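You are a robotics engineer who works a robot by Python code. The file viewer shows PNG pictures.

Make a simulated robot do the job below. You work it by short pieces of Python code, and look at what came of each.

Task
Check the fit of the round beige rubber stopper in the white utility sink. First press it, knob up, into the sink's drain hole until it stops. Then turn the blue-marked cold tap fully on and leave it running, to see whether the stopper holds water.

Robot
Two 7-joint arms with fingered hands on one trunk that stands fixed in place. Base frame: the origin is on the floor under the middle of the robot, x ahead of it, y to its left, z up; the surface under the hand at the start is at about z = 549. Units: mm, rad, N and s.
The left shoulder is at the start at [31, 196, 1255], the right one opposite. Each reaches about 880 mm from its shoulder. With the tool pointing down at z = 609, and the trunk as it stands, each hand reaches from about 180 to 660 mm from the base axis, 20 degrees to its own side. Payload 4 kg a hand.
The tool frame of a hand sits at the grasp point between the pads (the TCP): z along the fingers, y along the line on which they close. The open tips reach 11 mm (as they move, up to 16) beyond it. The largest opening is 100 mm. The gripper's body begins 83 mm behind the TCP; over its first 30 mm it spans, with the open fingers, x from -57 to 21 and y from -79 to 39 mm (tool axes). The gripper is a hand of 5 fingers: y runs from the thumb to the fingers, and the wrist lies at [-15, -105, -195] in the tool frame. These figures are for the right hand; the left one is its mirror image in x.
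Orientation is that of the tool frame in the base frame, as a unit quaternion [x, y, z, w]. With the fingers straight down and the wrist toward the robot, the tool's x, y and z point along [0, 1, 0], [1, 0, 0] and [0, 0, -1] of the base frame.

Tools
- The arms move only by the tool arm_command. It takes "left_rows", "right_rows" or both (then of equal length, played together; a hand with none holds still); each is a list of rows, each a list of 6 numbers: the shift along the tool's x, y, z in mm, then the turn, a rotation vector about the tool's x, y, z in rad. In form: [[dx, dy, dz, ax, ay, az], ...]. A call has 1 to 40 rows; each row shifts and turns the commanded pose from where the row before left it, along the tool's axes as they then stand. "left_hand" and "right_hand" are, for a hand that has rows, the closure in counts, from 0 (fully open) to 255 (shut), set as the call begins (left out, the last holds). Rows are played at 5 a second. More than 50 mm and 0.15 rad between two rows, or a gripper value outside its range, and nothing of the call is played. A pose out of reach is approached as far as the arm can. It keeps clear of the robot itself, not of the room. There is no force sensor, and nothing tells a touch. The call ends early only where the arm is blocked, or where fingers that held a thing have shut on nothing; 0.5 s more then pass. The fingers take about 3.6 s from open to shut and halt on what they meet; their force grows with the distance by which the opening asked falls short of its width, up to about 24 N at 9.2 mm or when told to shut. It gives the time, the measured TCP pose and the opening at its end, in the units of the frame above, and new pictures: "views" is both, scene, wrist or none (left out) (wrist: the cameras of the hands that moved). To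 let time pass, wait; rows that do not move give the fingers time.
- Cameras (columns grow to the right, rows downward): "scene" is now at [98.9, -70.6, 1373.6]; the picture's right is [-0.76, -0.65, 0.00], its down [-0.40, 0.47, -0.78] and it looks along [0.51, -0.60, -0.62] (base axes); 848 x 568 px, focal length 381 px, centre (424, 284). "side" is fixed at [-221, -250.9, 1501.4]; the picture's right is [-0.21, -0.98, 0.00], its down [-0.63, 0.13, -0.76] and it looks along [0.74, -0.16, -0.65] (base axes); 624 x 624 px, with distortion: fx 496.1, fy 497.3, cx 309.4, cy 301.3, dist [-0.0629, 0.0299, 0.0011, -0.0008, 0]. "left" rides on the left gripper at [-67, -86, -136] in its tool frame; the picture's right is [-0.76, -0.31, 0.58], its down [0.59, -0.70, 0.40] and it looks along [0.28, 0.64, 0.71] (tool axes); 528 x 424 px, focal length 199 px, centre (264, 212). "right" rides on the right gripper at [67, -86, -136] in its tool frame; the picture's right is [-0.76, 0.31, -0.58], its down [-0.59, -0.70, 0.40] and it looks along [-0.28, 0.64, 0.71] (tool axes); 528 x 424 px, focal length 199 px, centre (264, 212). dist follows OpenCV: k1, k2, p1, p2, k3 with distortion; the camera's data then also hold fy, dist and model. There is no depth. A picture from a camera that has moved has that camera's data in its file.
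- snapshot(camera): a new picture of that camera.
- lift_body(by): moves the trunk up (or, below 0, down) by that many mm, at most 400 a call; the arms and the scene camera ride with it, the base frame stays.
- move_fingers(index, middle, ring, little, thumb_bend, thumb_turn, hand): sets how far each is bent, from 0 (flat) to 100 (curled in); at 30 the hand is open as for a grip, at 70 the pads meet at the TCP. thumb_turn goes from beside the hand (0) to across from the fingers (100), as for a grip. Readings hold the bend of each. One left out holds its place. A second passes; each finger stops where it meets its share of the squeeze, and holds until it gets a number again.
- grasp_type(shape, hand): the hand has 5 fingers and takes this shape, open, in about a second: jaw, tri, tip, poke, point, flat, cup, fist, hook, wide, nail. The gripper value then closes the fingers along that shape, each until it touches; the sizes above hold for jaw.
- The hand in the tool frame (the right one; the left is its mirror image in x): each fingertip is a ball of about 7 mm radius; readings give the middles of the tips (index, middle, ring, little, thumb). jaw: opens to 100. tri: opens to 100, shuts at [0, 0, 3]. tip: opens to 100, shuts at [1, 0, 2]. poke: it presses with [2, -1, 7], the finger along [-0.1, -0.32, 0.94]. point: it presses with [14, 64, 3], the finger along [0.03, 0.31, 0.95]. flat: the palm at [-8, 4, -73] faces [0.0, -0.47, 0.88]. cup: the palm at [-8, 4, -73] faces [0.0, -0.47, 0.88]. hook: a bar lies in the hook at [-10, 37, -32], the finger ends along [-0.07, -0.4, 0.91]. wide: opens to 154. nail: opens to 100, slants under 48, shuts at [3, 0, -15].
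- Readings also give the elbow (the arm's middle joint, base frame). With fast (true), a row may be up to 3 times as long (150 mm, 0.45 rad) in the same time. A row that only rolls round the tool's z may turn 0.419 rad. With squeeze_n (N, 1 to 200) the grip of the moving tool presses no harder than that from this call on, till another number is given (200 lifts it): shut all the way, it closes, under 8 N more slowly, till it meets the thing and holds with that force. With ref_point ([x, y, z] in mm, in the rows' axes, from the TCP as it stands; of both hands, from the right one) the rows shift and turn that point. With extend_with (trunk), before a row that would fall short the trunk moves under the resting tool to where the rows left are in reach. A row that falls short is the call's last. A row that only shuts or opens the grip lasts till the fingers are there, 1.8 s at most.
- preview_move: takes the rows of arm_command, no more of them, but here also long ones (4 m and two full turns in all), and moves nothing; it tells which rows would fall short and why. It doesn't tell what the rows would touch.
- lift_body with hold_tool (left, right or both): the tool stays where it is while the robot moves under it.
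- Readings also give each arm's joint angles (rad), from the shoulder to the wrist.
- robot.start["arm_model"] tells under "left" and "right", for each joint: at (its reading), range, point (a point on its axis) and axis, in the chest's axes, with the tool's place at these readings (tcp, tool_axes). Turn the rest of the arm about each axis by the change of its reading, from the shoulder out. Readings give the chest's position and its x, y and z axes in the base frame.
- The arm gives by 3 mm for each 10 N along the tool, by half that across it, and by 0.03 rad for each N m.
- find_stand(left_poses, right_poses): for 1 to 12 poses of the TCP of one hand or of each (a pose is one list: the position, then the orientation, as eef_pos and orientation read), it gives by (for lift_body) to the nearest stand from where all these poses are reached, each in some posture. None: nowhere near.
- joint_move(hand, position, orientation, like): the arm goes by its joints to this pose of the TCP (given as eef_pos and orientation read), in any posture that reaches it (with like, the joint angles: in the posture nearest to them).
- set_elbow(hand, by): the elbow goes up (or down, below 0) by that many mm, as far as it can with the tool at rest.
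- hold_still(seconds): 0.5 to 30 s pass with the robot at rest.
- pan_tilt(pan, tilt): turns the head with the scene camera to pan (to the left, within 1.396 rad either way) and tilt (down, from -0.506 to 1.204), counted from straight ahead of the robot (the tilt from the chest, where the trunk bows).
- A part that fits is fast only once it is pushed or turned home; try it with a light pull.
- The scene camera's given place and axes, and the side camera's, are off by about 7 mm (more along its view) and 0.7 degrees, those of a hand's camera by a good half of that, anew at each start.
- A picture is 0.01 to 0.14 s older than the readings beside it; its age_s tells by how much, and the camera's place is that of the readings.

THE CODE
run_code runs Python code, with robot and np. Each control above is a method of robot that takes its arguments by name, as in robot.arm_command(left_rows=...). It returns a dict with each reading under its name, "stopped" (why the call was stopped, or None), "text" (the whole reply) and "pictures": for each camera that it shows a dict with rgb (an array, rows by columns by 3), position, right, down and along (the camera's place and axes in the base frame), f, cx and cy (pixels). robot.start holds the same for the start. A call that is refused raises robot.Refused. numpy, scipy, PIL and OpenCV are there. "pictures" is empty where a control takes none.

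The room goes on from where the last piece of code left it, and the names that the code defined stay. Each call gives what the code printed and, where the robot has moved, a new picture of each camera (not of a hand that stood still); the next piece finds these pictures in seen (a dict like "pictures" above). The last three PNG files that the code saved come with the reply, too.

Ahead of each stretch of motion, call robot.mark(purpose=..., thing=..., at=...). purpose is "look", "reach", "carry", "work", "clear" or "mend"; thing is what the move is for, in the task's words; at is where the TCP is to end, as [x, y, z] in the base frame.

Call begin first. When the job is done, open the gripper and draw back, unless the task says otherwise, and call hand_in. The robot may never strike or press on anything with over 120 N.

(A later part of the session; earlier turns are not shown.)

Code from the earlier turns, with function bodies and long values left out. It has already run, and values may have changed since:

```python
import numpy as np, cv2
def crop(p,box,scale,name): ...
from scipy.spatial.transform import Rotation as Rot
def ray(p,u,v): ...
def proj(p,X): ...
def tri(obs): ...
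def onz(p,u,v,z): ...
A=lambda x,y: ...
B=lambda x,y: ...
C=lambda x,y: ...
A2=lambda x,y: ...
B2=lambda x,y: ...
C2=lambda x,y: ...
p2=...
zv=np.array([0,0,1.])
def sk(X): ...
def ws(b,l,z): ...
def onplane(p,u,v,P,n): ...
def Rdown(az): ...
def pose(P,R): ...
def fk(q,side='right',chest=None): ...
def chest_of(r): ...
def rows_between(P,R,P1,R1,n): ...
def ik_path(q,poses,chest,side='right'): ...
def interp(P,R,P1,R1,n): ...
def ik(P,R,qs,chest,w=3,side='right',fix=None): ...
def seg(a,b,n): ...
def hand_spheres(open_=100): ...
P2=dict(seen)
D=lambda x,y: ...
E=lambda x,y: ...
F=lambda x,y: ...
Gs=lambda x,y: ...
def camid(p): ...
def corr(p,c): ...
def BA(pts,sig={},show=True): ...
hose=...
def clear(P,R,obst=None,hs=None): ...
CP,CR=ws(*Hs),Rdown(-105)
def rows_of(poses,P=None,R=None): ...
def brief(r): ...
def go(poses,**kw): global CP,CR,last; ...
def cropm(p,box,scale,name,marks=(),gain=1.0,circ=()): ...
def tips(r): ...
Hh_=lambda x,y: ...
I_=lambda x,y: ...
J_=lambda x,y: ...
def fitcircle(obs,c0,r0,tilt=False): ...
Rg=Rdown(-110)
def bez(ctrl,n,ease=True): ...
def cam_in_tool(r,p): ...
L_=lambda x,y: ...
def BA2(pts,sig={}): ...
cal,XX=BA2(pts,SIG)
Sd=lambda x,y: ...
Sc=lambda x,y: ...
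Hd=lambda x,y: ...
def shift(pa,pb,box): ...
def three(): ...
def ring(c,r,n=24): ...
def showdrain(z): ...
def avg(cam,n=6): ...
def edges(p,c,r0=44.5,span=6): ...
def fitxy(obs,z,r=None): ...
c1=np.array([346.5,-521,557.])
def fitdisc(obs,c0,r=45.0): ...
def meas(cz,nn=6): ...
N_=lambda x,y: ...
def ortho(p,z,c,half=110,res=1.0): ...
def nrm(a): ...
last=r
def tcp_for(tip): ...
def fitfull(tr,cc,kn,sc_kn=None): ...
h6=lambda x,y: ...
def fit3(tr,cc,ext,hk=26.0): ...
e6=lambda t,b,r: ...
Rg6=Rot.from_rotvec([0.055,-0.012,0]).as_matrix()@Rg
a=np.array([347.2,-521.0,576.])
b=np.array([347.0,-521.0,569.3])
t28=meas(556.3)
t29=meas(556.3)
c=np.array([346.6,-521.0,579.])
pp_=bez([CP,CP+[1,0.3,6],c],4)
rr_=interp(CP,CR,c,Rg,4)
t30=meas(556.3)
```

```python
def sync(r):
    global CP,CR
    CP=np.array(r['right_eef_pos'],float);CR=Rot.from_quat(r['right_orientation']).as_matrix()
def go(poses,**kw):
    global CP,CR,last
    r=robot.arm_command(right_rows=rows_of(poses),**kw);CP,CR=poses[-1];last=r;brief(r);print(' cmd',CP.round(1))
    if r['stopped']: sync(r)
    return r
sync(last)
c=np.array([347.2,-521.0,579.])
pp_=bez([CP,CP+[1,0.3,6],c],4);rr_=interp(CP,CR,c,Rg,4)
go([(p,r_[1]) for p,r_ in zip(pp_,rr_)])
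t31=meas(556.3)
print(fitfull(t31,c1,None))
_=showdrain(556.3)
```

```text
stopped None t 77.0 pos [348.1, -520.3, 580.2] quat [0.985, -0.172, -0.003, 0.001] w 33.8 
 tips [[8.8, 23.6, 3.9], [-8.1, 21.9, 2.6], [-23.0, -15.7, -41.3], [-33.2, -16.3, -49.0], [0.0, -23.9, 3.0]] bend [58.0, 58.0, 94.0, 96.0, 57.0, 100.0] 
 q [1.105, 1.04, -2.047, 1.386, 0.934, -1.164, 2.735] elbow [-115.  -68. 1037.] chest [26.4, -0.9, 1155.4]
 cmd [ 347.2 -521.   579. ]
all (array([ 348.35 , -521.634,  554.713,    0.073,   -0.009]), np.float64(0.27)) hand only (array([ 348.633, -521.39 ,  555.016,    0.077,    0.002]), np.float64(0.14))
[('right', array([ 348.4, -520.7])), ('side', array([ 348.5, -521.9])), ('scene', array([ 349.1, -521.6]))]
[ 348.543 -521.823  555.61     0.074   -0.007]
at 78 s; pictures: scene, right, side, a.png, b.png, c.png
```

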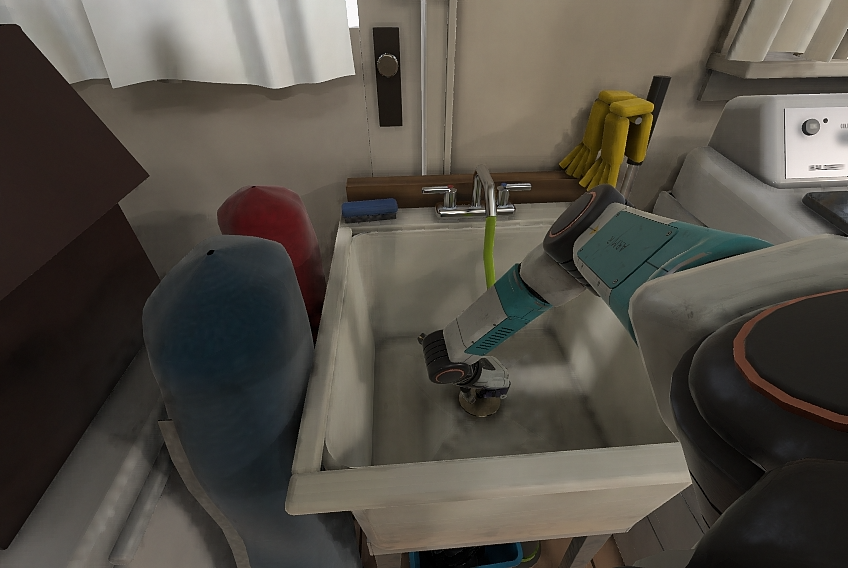

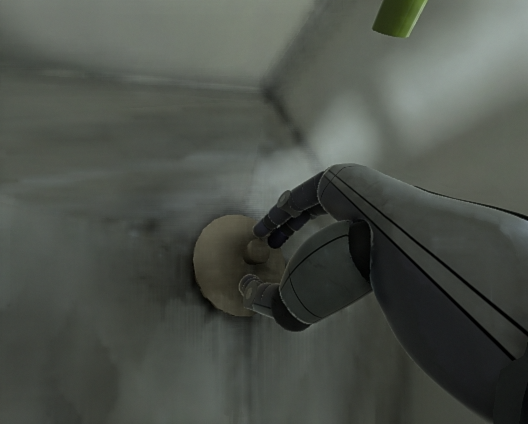

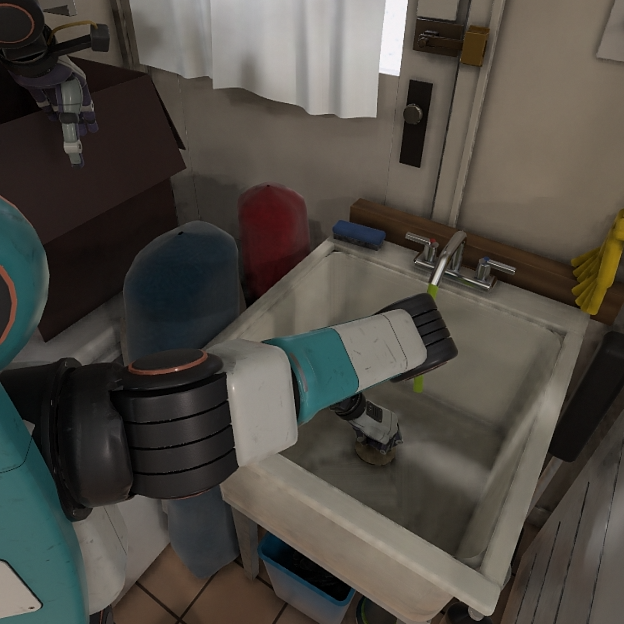

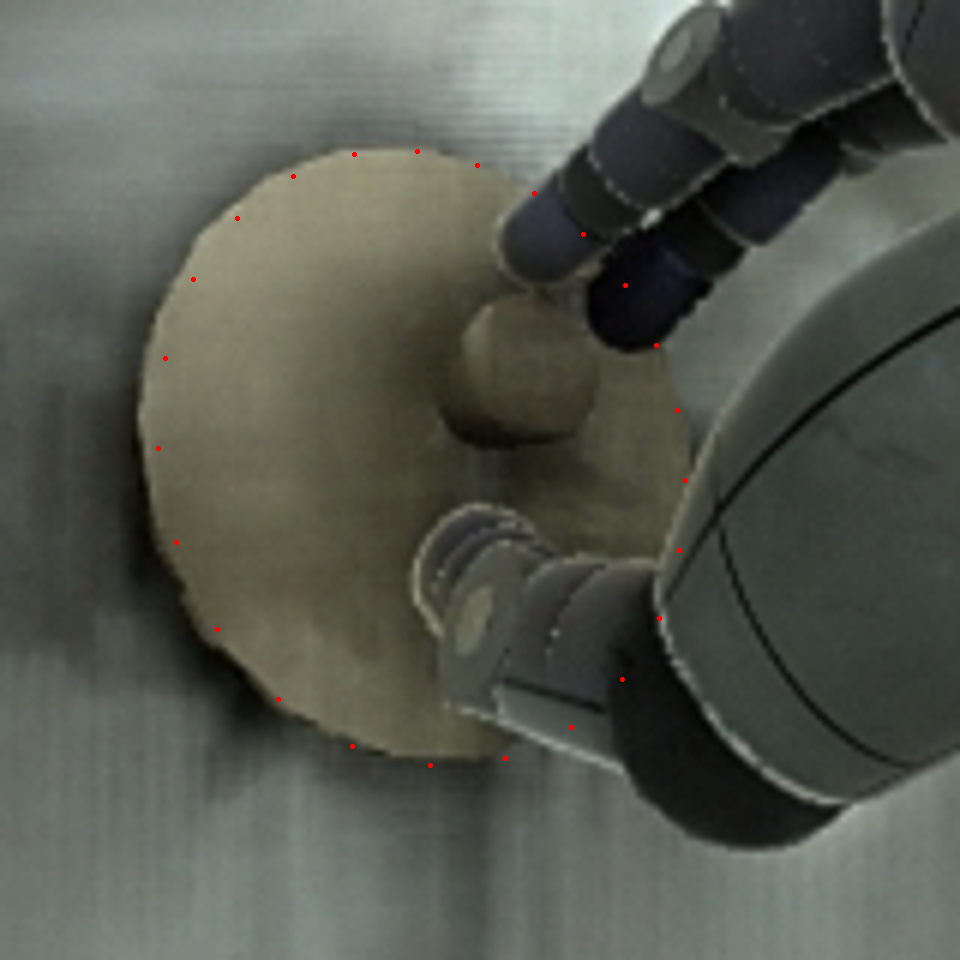

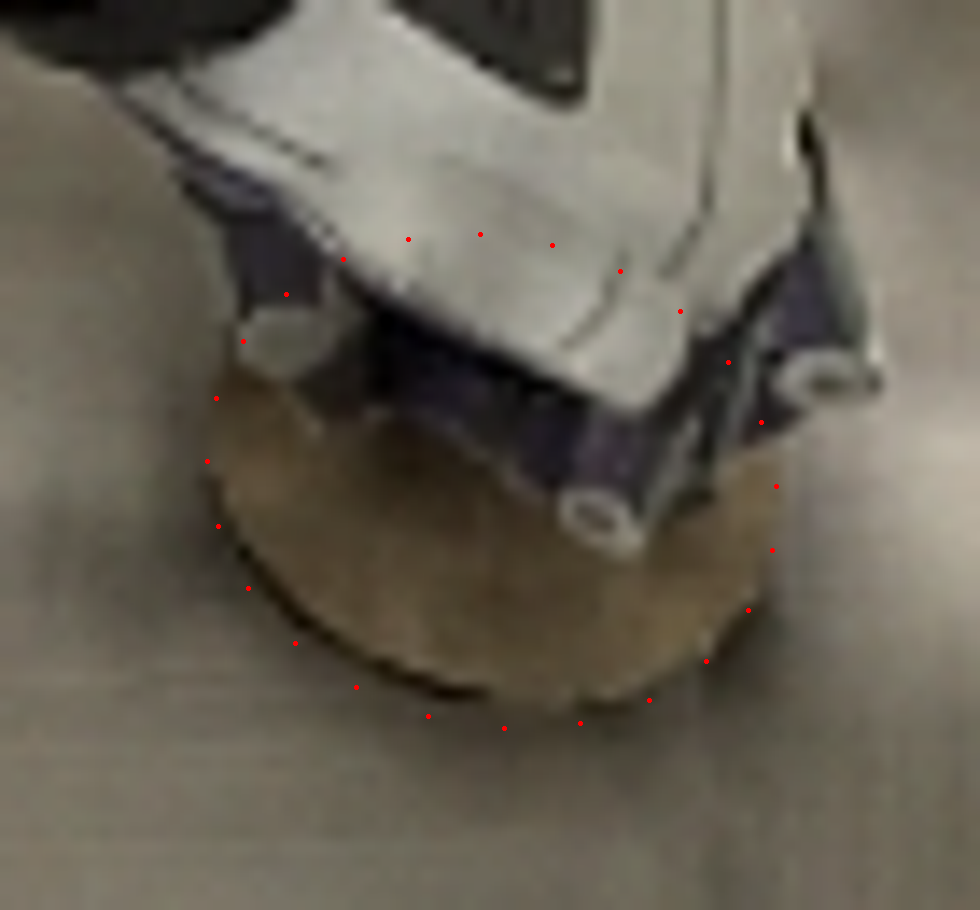

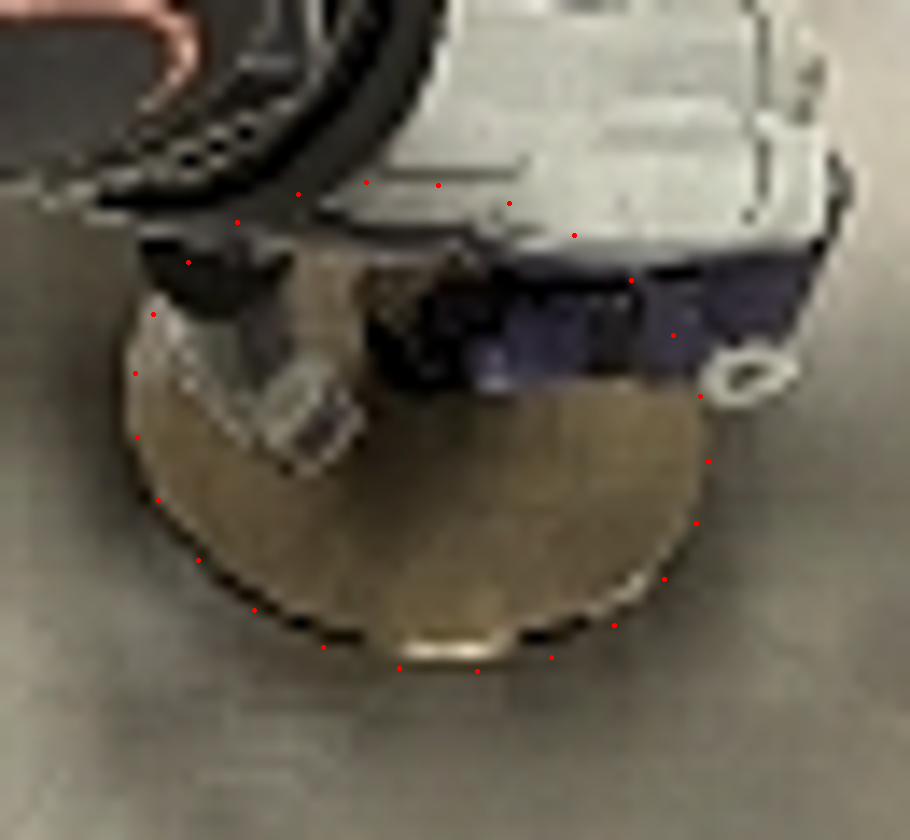

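```python
robot.mark(purpose='mend',thing='rubber stopper',at=[345.5,-521,578])
a=np.array([347.6,-522.0,578.6])
go(interp(CP,CR,a,Rg,2)+[(a,Rg)]*3,right_hand=255,squeeze_n=8)
b=a+[-2.4,0.7,3.0]
go([(a+[-0.4,0,2.5],Rg),(b,Rg)])
t32=meas(559)
print(fitfull(t32,np.array([346,-521,559.]),None))
```

```text
stopped None t 80.6 pos [347.3, -522.0, 579.1] quat [0.985, -0.172, -0.004, 0.0] w 9.3 
 tips [[9.5, 17.1, 3.9], [-9.5, 2.6, 2.3], [-23.5, -18.6, -50.7], [-32.2, -18.2, -58.4], [0.0, -10.8, 2.6]] bend [63.0, 72.0, 100.0, 100.0, 67.0, 100.0] 
 q [1.103, 1.04, -2.047, 1.384, 0.934, -1.161, 2.735] elbow [-115.  -68. 1037.] chest [26.4, -0.9, 1155.4]
 cmd [ 347.6 -522.   578.6]
stopped None t 81.5 pos [345.7, -521.1, 581.5] quat [0.985, -0.172, -0.004, 0.0] w 7.0 
 tips [[9.1, 15.5, 4.1], [-8.9, 1.8, 2.3], [-22.7, -19.7, -55.0], [-31.9, -17.3, -63.1], [-0.2, -10.7, 2.4]] bend [62.0, 72.0, 100.0, 100.0, 68.0, 100.0] 
 q [1.107, 1.051, -2.046, 1.403, 0.927, -1.169, 2.74] elbow [-111.  -71. 1042.] chest [26.4, -0.9, 1155.4]
 cmd [ 345.2 -521.3  581.6]
all (array([ 346.595, -523.245,  557.846,    0.076,    0.014]), np.float64(0.35)) hand only (array([ 347.498, -522.913,  560.077,    0.091,   -0.024]), np.float64(0.16))
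[('right', array([ 347. , -522.8])), ('side', array([ 347.2, -522.7])), ('scene', array([ 346.5, -522.3]))]
[ 346.581 -522.791  558.46     0.083    0.002]
at 82 s; pictures: scene, right, side
```

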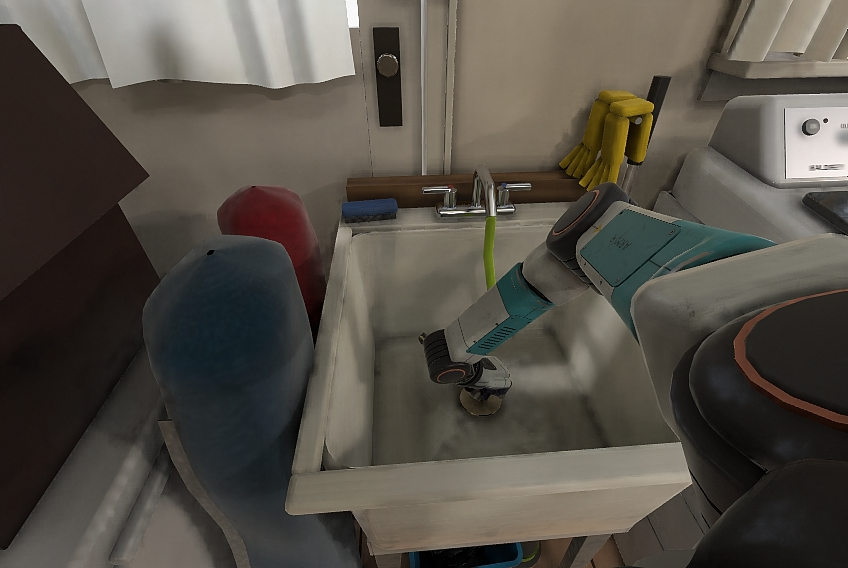

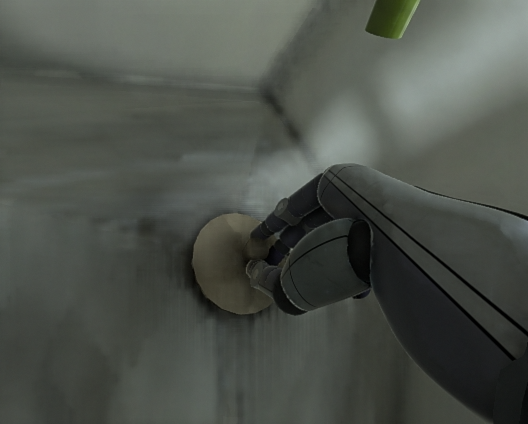

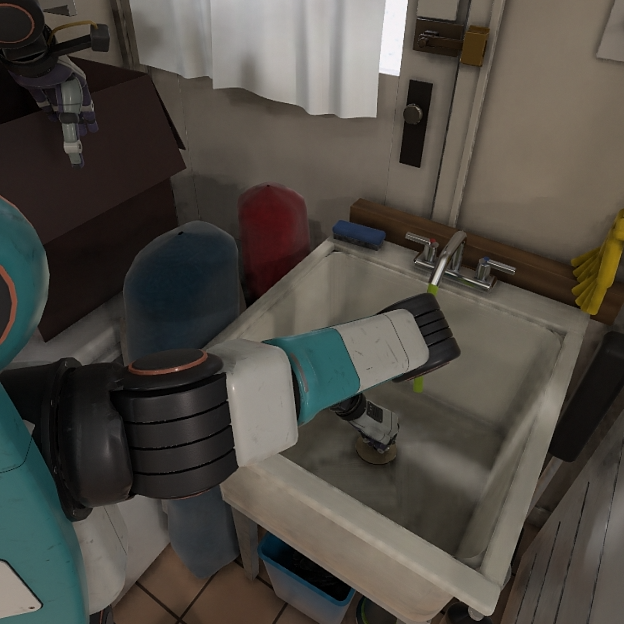

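```python
Rg7=Rot.from_rotvec(np.cross([0.075,0.0,1],zv)).as_matrix()@Rg
a=CP+[-4.0,3.4,0];b=a+[0,0,-7.5]
go(interp(CP,CR,a,Rg7,3)+interp(a,Rg7,b,Rg7,4))
t33=meas(556)
print(fitfull(t33,np.array([345,-520,556.]),None))
```

```text
stopped None t 83.2 pos [341.6, -516.7, 577.5] quat [0.984, -0.174, 0.037, -0.005] w 5.6 
 tips [[9.1, 15.5, 4.1], [-9.2, 1.0, 1.9], [-22.7, -19.7, -55.0], [-31.9, -17.3, -63.1], [-0.2, -10.7, 2.4]] bend [61.0, 72.0, 100.0, 100.0, 68.0, 100.0] 
 q [1.077, 1.077, -2.04, 1.452, 0.836, -1.126, 2.85] elbow [-117.  -81. 1041.] chest [25.2, -0.5, 1157.3]
 cmd [ 341.2 -517.9  574.1]
all (array([ 345.388, -519.647,  556.098,    0.024,   -0.01 ]), np.float64(0.33)) hand only (array([ 345.897, -519.19 ,  557.332,    0.014,   -0.016]), np.float64(0.23))
[('right', array([ 345.5, -519.4])), ('side', array([ 346.2, -520.8])), ('scene', array([ 344.3, -520.2]))]
[ 345.092 -519.961  556.661    0.011   -0.006]
at 83 s; pictures: scene, right, side
```

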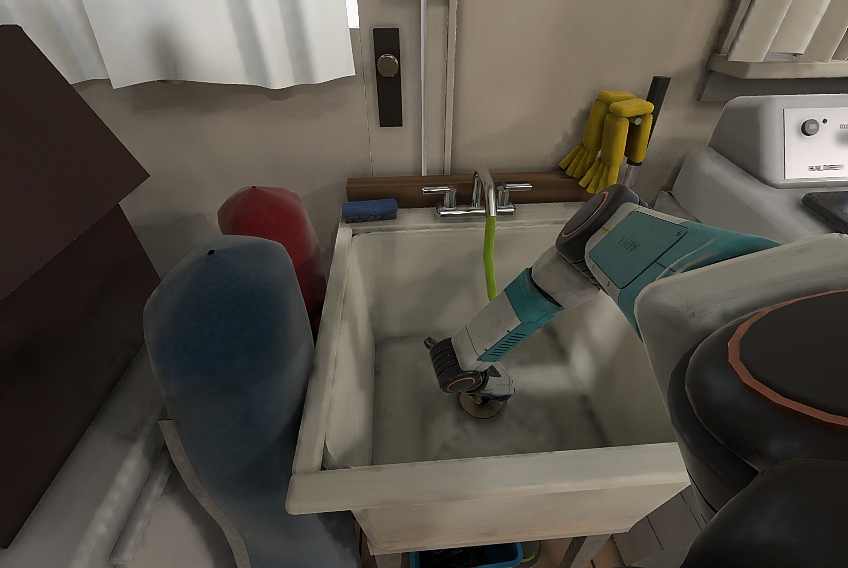

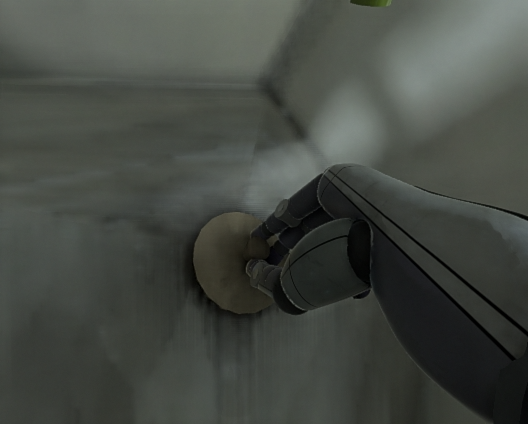

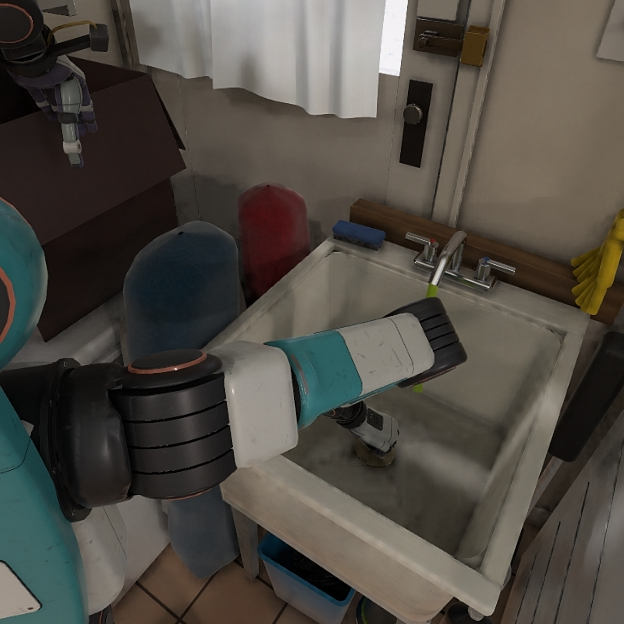

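```python
robot.mark(purpose='clear',thing='rubber stopper',at=[338,-513,612])
a=CP+[0,0,2.5]
go([(CP+[0,0,1.2],CR),(a,CR),(a,CR),(a,CR),(a,CR)],right_hand=140)
if not last['stopped']:
    b=np.array([338,-513,612.]);pp_=bez([CP,CP+[0,0,22],b],5);rr_=interp(CP,CR,b,Rdown(-107),5)
    go([(p,r_[1]) for p,r_ in zip(pp_,rr_)])
t34=meas(556)
print(fitfull(t34,c1,None))
_=showdrain(556.3)
```

```text
stopped None t 84.6 pos [341.5, -517.6, 576.9] quat [0.984, -0.172, 0.036, -0.006] w 41.4 
 tips [[9.5, 33.2, 4.2], [-9.5, 27.7, 4.2], [-22.6, -17.9, -45.6], [-32.7, -17.7, -53.8], [0.2, -28.5, 2.8]] bend [49.0, 53.0, 97.0, 99.0, 55.0, 100.0] 
 q [1.077, 1.079, -2.039, 1.454, 0.836, -1.126, 2.848] elbow [-116.  -85. 1041.] chest [25.7, -0.1, 1156.7]
 cmd [ 341.2 -517.9  576.6]
stopped None t 86.1 pos [338.5, -510.4, 611.6] quat [0.989, -0.15, -0.001, 0.0] w 45.8 
 tips [[8.4, 30.1, 3.4], [-9.5, 29.0, 4.2], [-23.8, -16.6, -39.1], [-33.1, -15.6, -49.0], [0.0, -30.1, 2.6]] bend [51.0, 52.0, 93.0, 96.0, 52.0, 100.0] 
 q [1.147, 1.138, -2.026, 1.566, 0.86, -1.244, 2.744] elbow [-113.  -97. 1060.] chest [25.7, -0.0, 1156.8]
 cmd [ 338. -513.  612.]
all (array([ 344.639, -520.783,  554.104,   -0.043,    0.033]), np.float64(0.33)) hand only (array([ 345.822, -519.998,  557.025,   -0.052,    0.009]), np.float64(0.18))
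[('right', array([ 346.4, -520.4])), ('side', array([ 342.9, -519.7])), ('scene', array([ 342.5, -518.5]))]
[ 344.479 -520.342  555.524   -0.048    0.021]
at 86 s; pictures: scene, right, side, a.png, b.png, c.png
```

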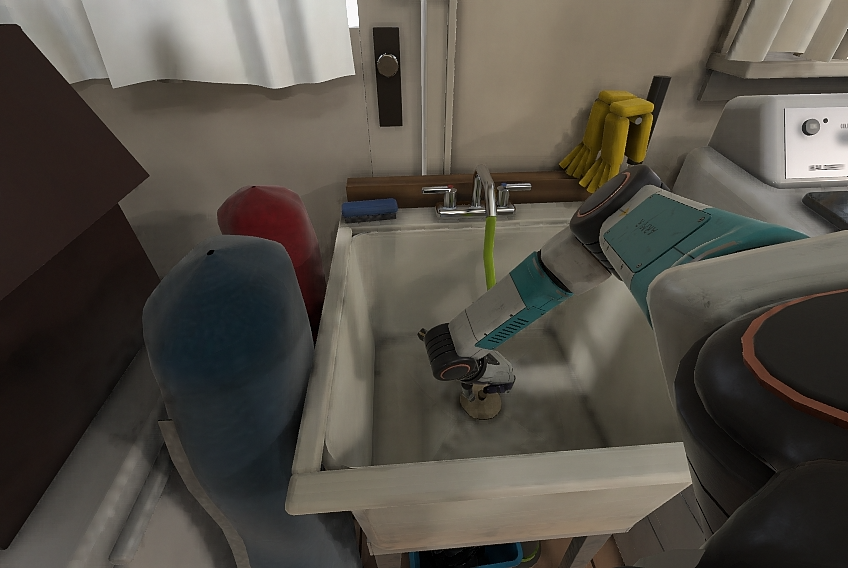

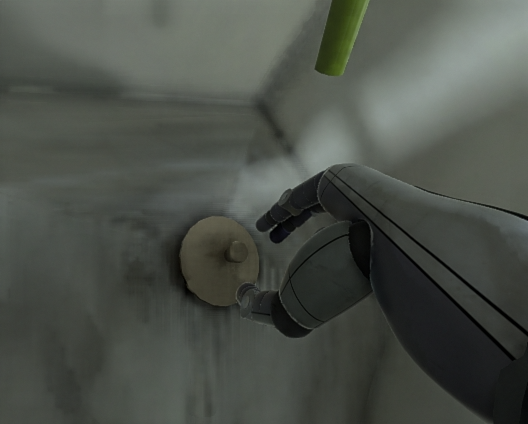

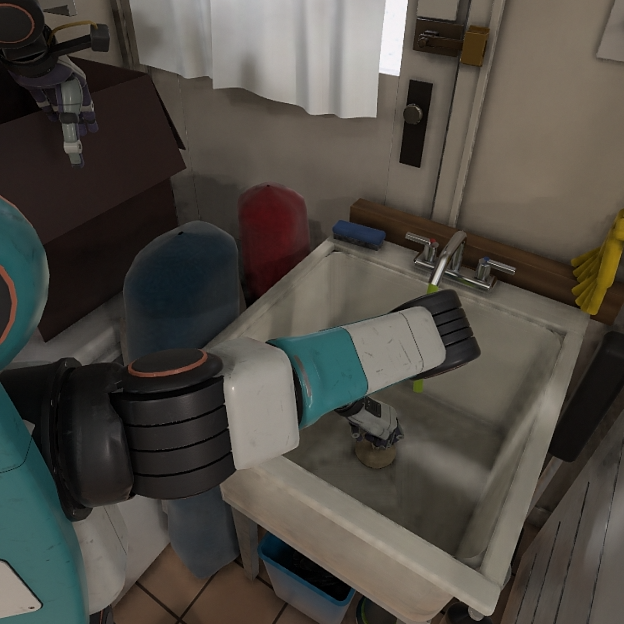

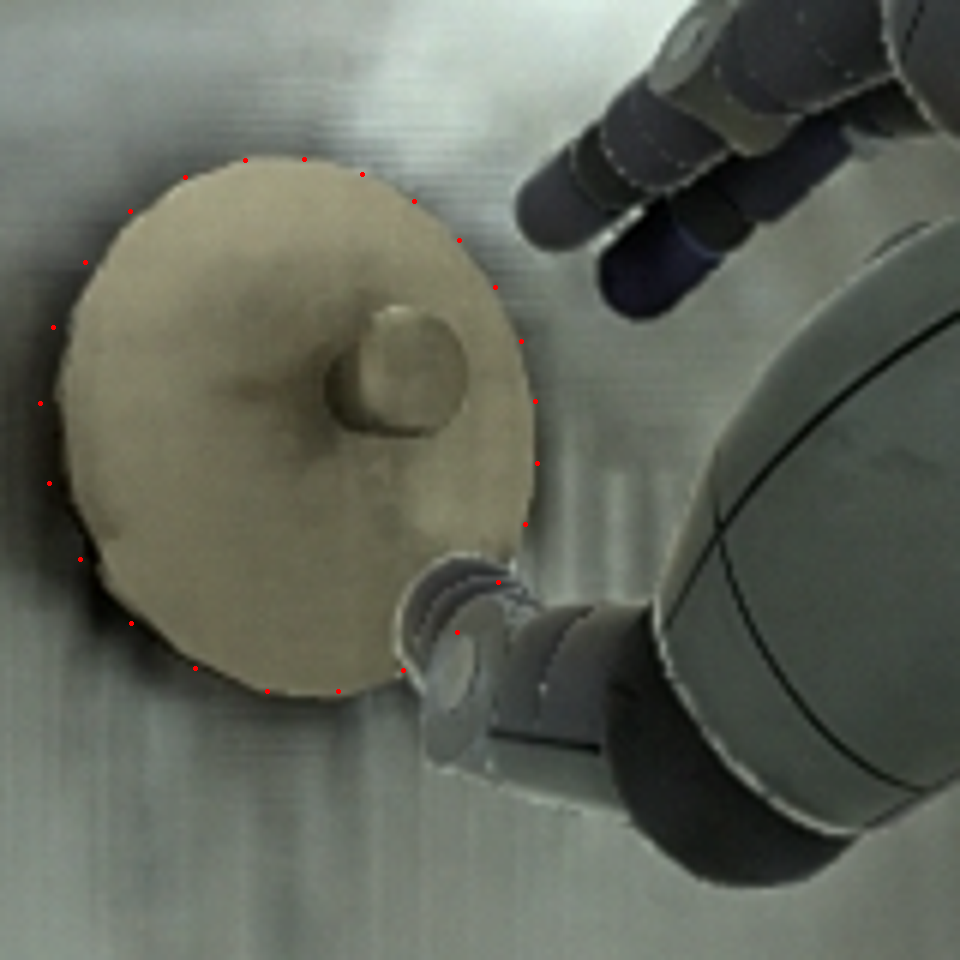

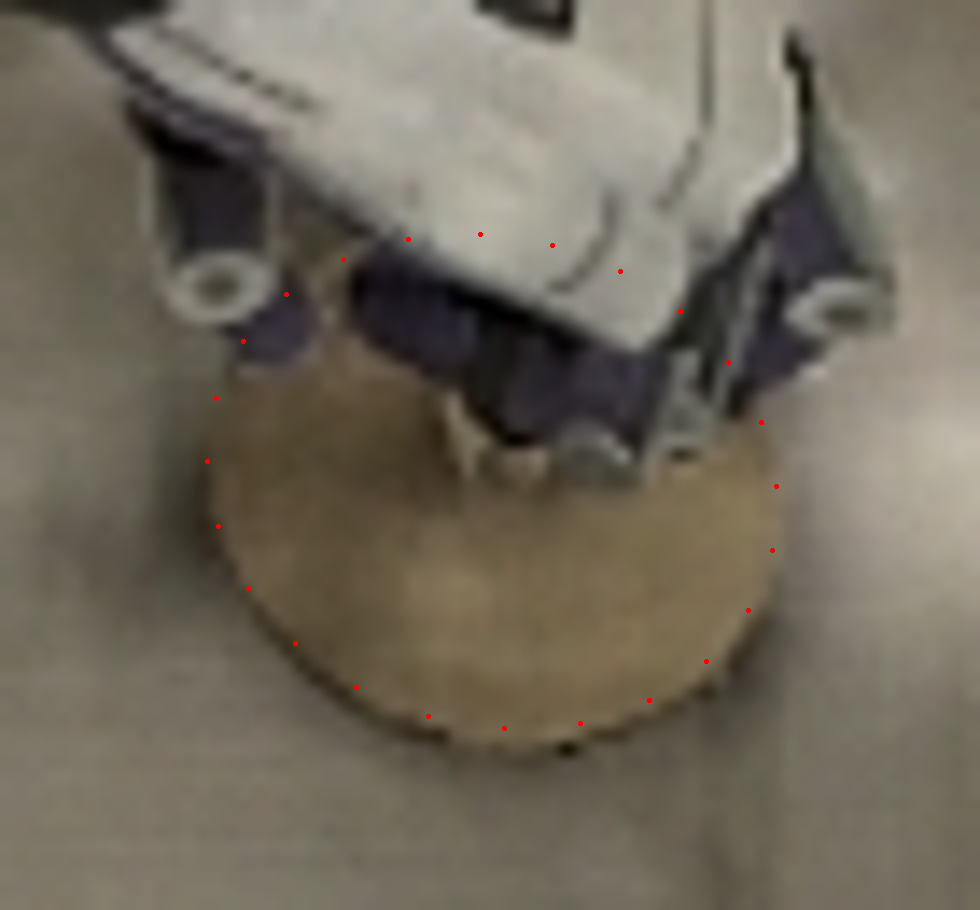

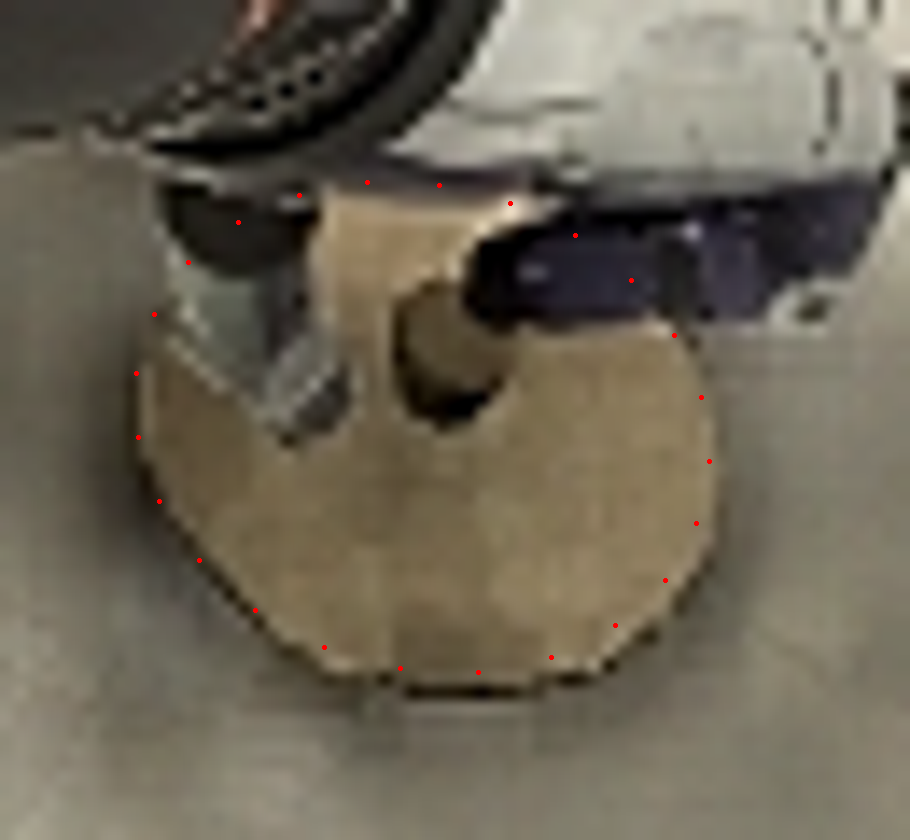

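```python
sA,cA_=t34[1],t34[2]
def line(a,b,n=12): return [ws(*p) for p in seg(a,b,n)]
m=[ws(287,-66,933),ws(285,-125,926)]
cropm(sA,(400,190,624,330),5.5,'a.png',m,1.6)
cropm(cA_,(400,80,660,240),5,'b.png',m,1.5)
cropm(P2['side'],(320,170,470,290),7,'c.png',m,1.6)
```

```text
at 86 s; pictures: a.png, b.png, c.png
```

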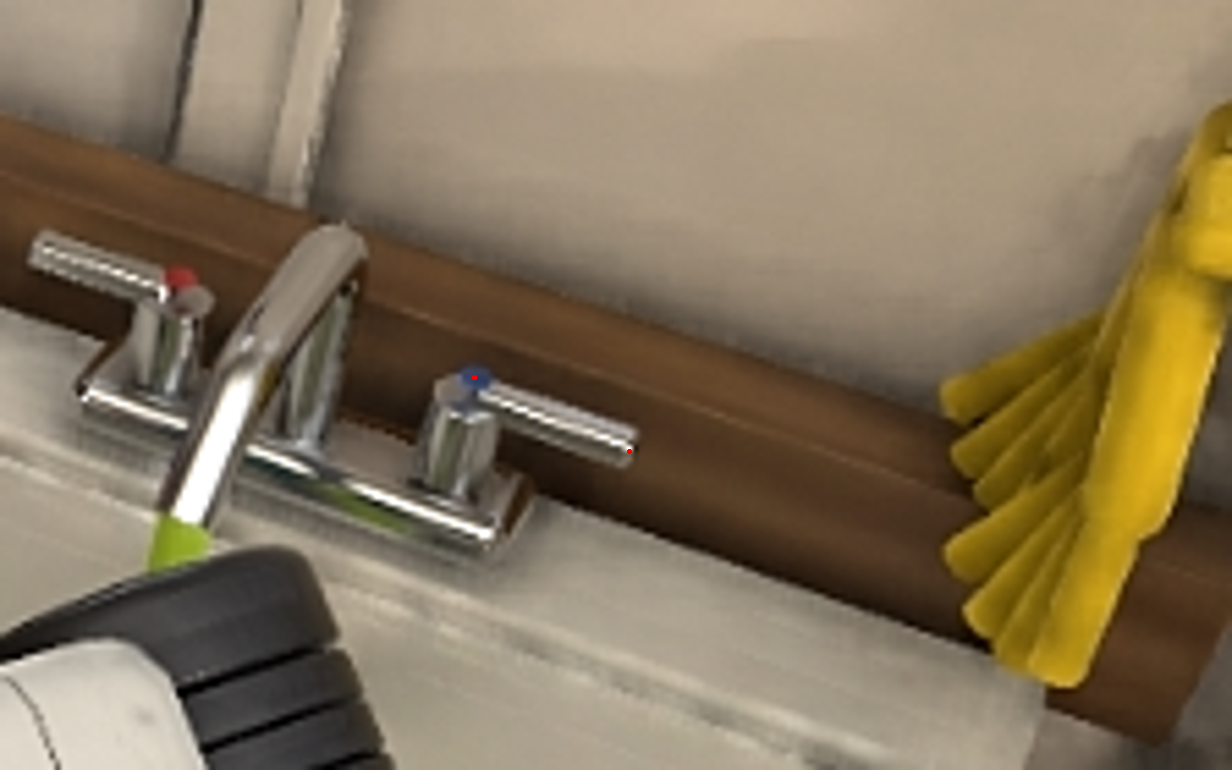

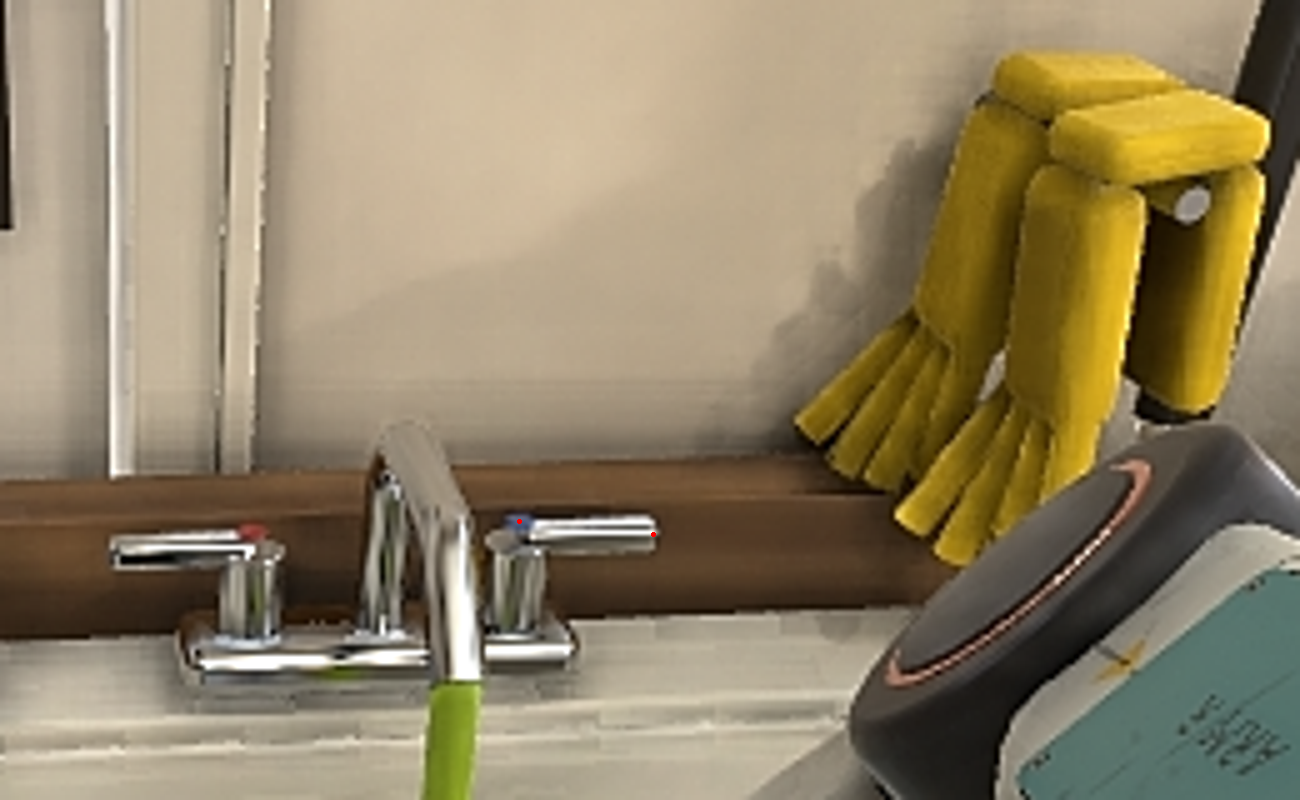

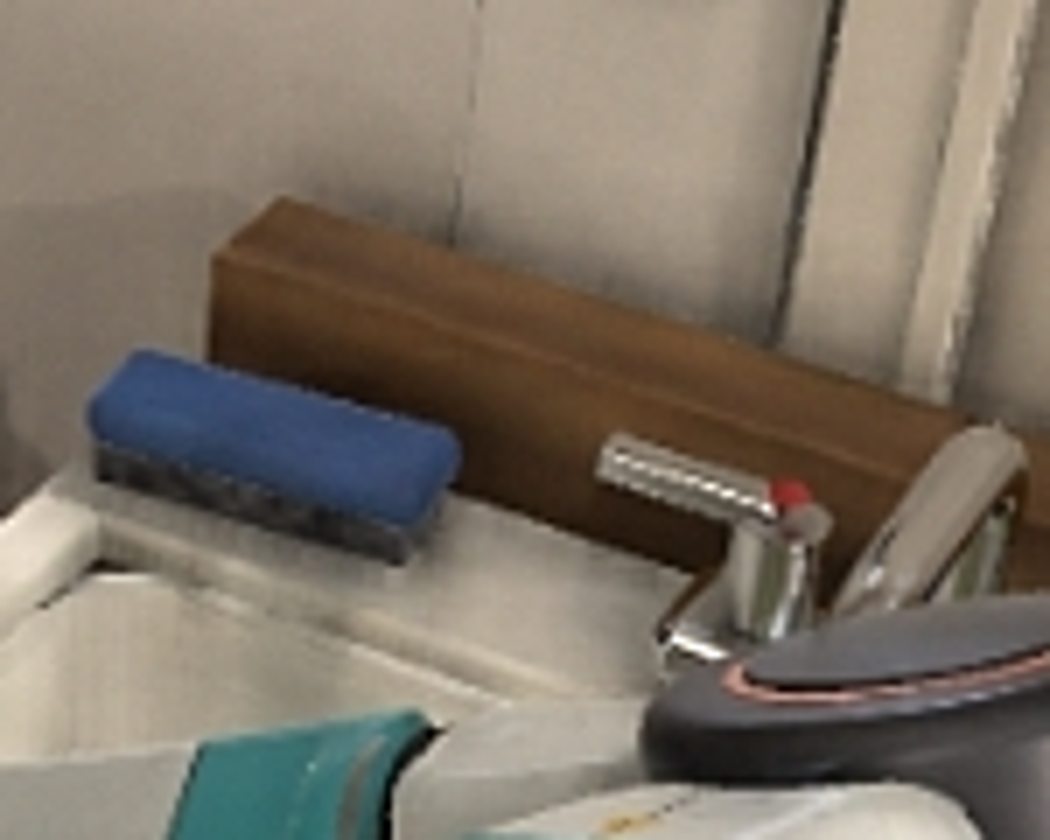

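```python
Sa=lambda x,y:(cal(sA),400+x/5.5,190+y/5.5);Ca=lambda x,y:(cal(cA_),400+x/5,80+y/5);Sb=lambda x,y:(cal(sA),320+x/7,170+y/7)
cc_=lambda o:(cal(o[0]),o[1],o[2])
for k,o in {'board FL':[Sb(213,255),(cal(cA_),346.5,185.5),cc_(A2(175,110))],'board BL':[Sb(283,198),(cal(cA_),348,178),cc_(A2(178,92))],
 'glove1':[Sa(948,402),Ca(805,432)],'glove2':[Sa(953,565),Ca(908,528)],'spout top':[Sa(342,232),Ca(402,428)],'spout knee':[Sa(245,355),Ca(450,515)],
 'blue':[Sa(476,378),Ca(519,521)],'bluetip':[Sa(630,448),Ca(655,531)],'red':[Sa(180,278),Ca(250,530)],'redtip':[Sa(40,250),Ca(113,551)],'BRo':[cc_(o) for o in p2['BRo']]}.items():
    X,e=tri(o);print(k,sk(X).round(1),e)
def Rt(az,pitch):  # pitch>0: fingers point forward
    return Rdown(az)@Rot.from_rotvec([-np.radians(pitch),0,0]).as_matrix()
print(Rt(-45,10)[:,2])
ch=chest_of(last);qn=np.array(last['right_joint angles'])
TIP=np.array([2.6,2.0,0.2])
def arc_tip(phi,r=47,offs=13.5,z=922,ax=(287,-66.2)):
    p=np.radians(phi);u=np.array([-np.sin(p),-np.cos(p)]);t=np.array([-np.cos(p),np.sin(p)])
    q=np.array(ax)+r*u-offs*t;return ws(q[0],q[1],z)
for az,pt in ((-45,10),(-35,10),(-35,18),(-55,12)):
    R_=Rt(az,pt);out=[]
    for phi in (-10,30,60,90,110):
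        P_=arc_tip(phi)-R_@TIP;q,e=ik(P_,R_,np.array([1.5,1.2,-1.8,0.9,0.5,-0.8,1.5]),ch,w=0.5)
        out.append((phi,round(e),q[3].round(2).item(),clear(P_,R_,hs=hand_spheres(10))[0]))
    print(az,pt,out)
```

```text
board FL [333.1 272.  922.3] [2.4, 0.5, 2.5]
board BL [385.1 274.3 916.6] [0.2, 0.7, 0.8]
glove1 [ 360.3 -215.5  939. ] [0.2, 0.2]
glove2 [ 283.9 -236.7  925.6] [0.2, 0.2]
spout top [276.9  -9.5 979.7] [0.1, 0.1]
spout knee [182.2  -9.7 982.8] [1.2, 1.2]
blue [287.8 -66.3 932.7] [0.3, 0.3]
bluetip [ 283.9 -125.   928. ] [0.0, 0.0]
red [288.2  49.2 932.4] [0.5, 0.5]
redtip [290.1 107.1 923.5] [1.1, 1.1]
BRo [ 334.5 -281.8  856.3] [3.4, 1.6, 2.6]
[ 0.123 -0.123 -0.985]
-45 10 [(-10, 0, 0.94, 34), (30, 0, 1.17, 36), (60, 0, 1.31, 38), (90, 0, 1.41, 39), (110, 0, 1.44, 23)]
-35 10 [(-10, 0, 0.85, 46), (30, 0, 1.09, 51), (60, 0, 1.25, 52), (90, 0, 1.35, 38), (110, 0, 1.38, 22)]
-35 18 [(-10, 0, 1.0, 36), (30, 0, 1.2, 48), (60, 0, 1.35, 52), (90, 0, 1.45, 40), (110, 0, 1.48, 24)]
-55 12 [(-10, 0, 1.03, 23), (30, 0, 1.24, 23), (60, 0, 1.38, 27), (90, 0, 1.47, 35), (110, 0, 1.49, 19)]
at 86 s; pictures: none, as the robot has not moved
```

```python
RT=Rt(-38,12)
gl=[(ws(*p),28) for bb in (290,350) for p in seg([bb,-245,935],[bb,-290,1100],5)]
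pre=ws(300,-113,972)-RT@TIP
ctrl=[CP,ws(-35,25,800),ws(-70,-90,1010),ws(130,-140,1030),pre]
N=26
pp_=bez(ctrl,N);rv=Rot.from_matrix(CR.T@RT).as_rotvec()
sm=lambda t:3*t*t-2*t**3
ps=[(p,CR@Rot.from_rotvec(rv*sm(min(1,(i+1)/(N-5)))).as_matrix()) for i,p in enumerate(pp_)]
cl=[clear(*p,obst=hose+gl,hs=hand_spheres(46)) for p in ps];print(cl)
rows=rows_of(ps);print(max(np.linalg.norm(r[:3]) for r in rows),max(np.linalg.norm(r[3:]) for r in rows))
ext=[(arc_tip(ph)-RT@TIP,RT) for ph in (-10,20,50,80,100)]
pv=robot.preview_move(right_rows=rows_of(ps+ext))['text'];print(pv)
for q in ik_path(qn,ps[::3]+ext[::2],ch):
    p,_,J=fk(q,chest=ch);print(q,sk(p).round(),sk(J[3]).round(),sk(J[5]).round())
if pv.startswith('every') and min(c[0] for c in cl)>25 and min(c[1] for c in cl)>25:
    robot.mark(purpose='reach',thing='blue-marked cold tap',at=[float(x) for x in ws(311,-113,921)])
    go(ps)
    r=robot.grasp_type(shape='poke',hand='right');last=r;brief(r)
```

```text
[(47, 103), (48, 104), (47, 106), (53, 107), (60, 103), (68, 103), (79, 110), (90, 122), (102, 138), (109, 156), (107, 149), (103, 145), (98, 144), (91, 146), (85, 150), (79, 153), (74, 156), (71, 148), (74, 137), (76, 128), (72, 123), (61, 114), (56, 103), (57, 96), (62, 90), (59, 86)]
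30.276875772333717 0.08708607900850815
every row is in reach
right fingertips at the last pose, as now bent (base frame): [[476.0, -743.0, 924.0], [464.0, -757.0, 924.0], [413.0, -736.0, 957.0], [406.0, -742.0, 966.0], [424.0, -714.0, 912.0]]
[ 1.174  1.176 -2.025  1.627  0.846 -1.276  2.735] [  2.   4. 628.] [-115. -104. 1071.] [-63.  89. 823.]
[ 1.273  1.338 -2.002  1.886  0.755 -1.417  2.66 ] [-11.   3. 694.] [-127. -147. 1104.] [-87.  83. 887.]
[ 1.351  1.577 -1.921  2.165  0.631 -1.521  2.425] [-20. -10. 778.] [-166. -209. 1137.] [-117.   55.  967.]
[ 1.379  1.863 -1.75   2.344  0.58  -1.445  2.031] [-14. -37. 864.] [-234. -270. 1169.] [-132.    6. 1047.]
[ 1.389  2.087 -1.561  2.318  0.693 -1.178  1.58 ] [ 16. -70. 935.] [-299. -302. 1193.] [-116.  -55. 1113.]
[ 1.378  2.128 -1.44   2.098  0.911 -0.903  1.133] [ 74. -98. 980.] [-311. -306. 1202.] [ -65. -110. 1152.]
[ 1.378  2.006 -1.392  1.777  1.15  -0.752  0.722] [ 149. -116.  996.] [-273. -291. 1193.] [   8. -146. 1166.]
[ 1.391  1.807 -1.375  1.433  1.299 -0.714  0.458] [ 224. -121.  991.] [-217. -257. 1174.] [  84. -155. 1160.]
[ 1.402  1.608 -1.367  1.105  1.412 -0.691  0.252] [ 284. -118.  977.] [-168. -213. 1157.] [ 144. -151. 1145.]
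[ 1.312  1.493 -1.419  0.924  1.545 -0.553  0.158] [ 307. -113.  922.] [-146. -184. 1141.] [ 167. -147. 1091.]
[ 1.282  1.666 -1.454  1.252  1.324 -0.528  0.474] [ 258. -110.  922.] [-181. -227. 1160.] [ 118. -143. 1091.]
[ 1.289  1.692 -1.454  1.416  1.118 -0.582  0.717] [237. -74. 922.] [-187. -232. 1163.] [  97. -108. 1091.]
stopped None t 92.5 pos [463.5, -802.4, 970.6] quat [0.894, 0.436, 0.046, 0.092] w 45.8 
 tips [[8.4, 30.1, 3.4], [-9.5, 29.0, 4.2], [-23.8, -16.6, -39.1], [-33.1, -15.6, -49.0], [0.0, -30.1, 2.6]] bend [51.0, 52.0, 93.0, 96.0, 52.0, 100.0] 
 q [1.463, 1.545, -1.422, 1.011, 1.436, -0.688, 0.204] elbow [-157. -198. 1153.] chest [26.1, -0.2, 1156.9]
 cmd [ 459.5 -805.   971.8]
stopped None t 94.1 pos [463.2, -801.4, 968.6] quat [0.894, 0.436, 0.046, 0.092] w 0.0 
 tips [[2.1, 4.2, 0.9], [-9.2, -9.2, -27.8], [-23.5, -13.9, -33.0], [-36.7, -12.6, -42.3], [11.3, 1.1, -34.6]] bend [72.0, 88.0, 89.0, 91.0, 100.0, 94.0] 
 q [1.463, 1.545, -1.422, 1.011, 1.435, -0.688, 0.206] elbow [-157. -198. 1153.] chest [23.4, 0.6, 1156.5]
at 94 s; pictures: scene, right, side
```

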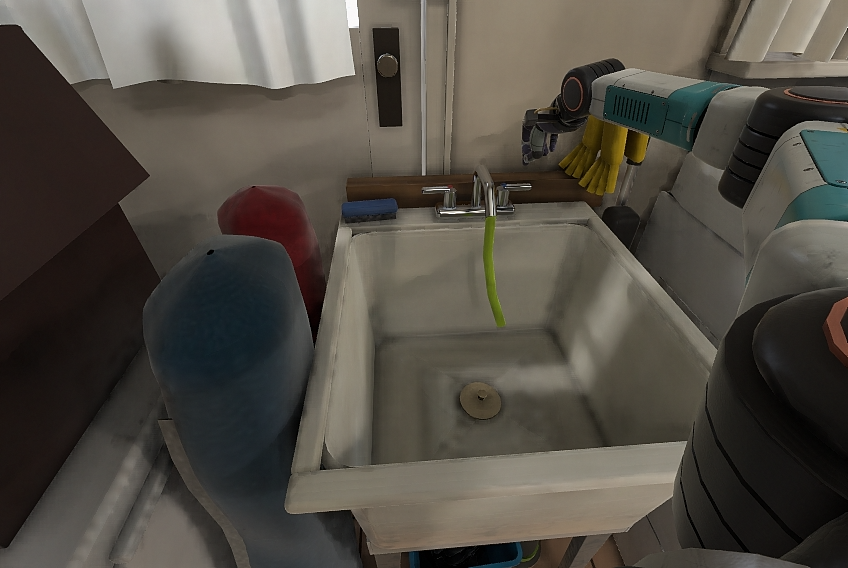

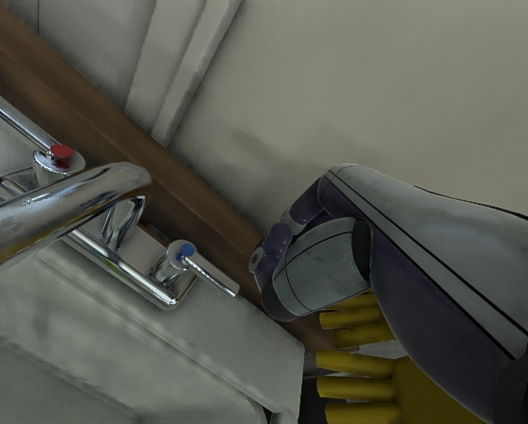

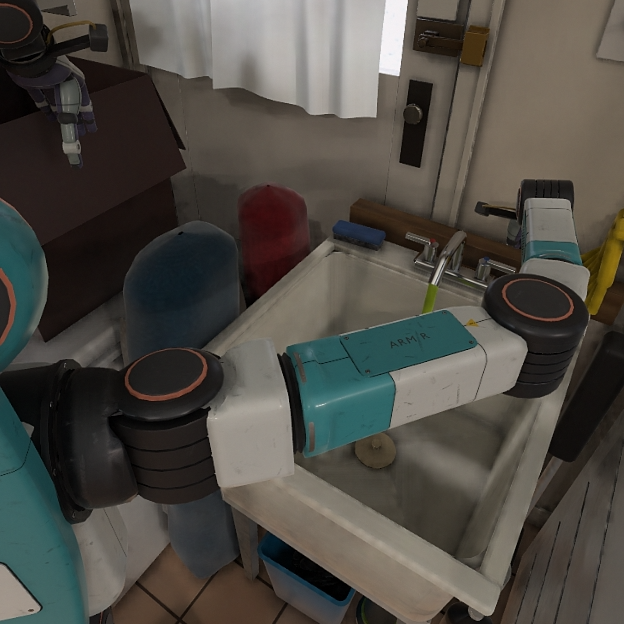

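```python
pT=avg('right',3);cT=avg('scene',4);sT=avg('side',4)
m=[ws(287,-66,933),ws(285,-125,926),XX['red']]+line([333,60,922],[333,-200,922])
cropm(pT,(30,120,310,340),4.5,'a.png',m,1.8,[(tips(last)[0],7)])
cropm(pT,(140,220,270,320),9,'b.png',gain=1.8)
cropm(cT,(470,95,590,225),8,'c.png',m[:2],1.6,[(tips(last)[0],7)])
print(sk(tips(last)[0]))
```

```text
[ 302.37  -108.036  968.583]
at 94 s; pictures: a.png, b.png, c.png
```

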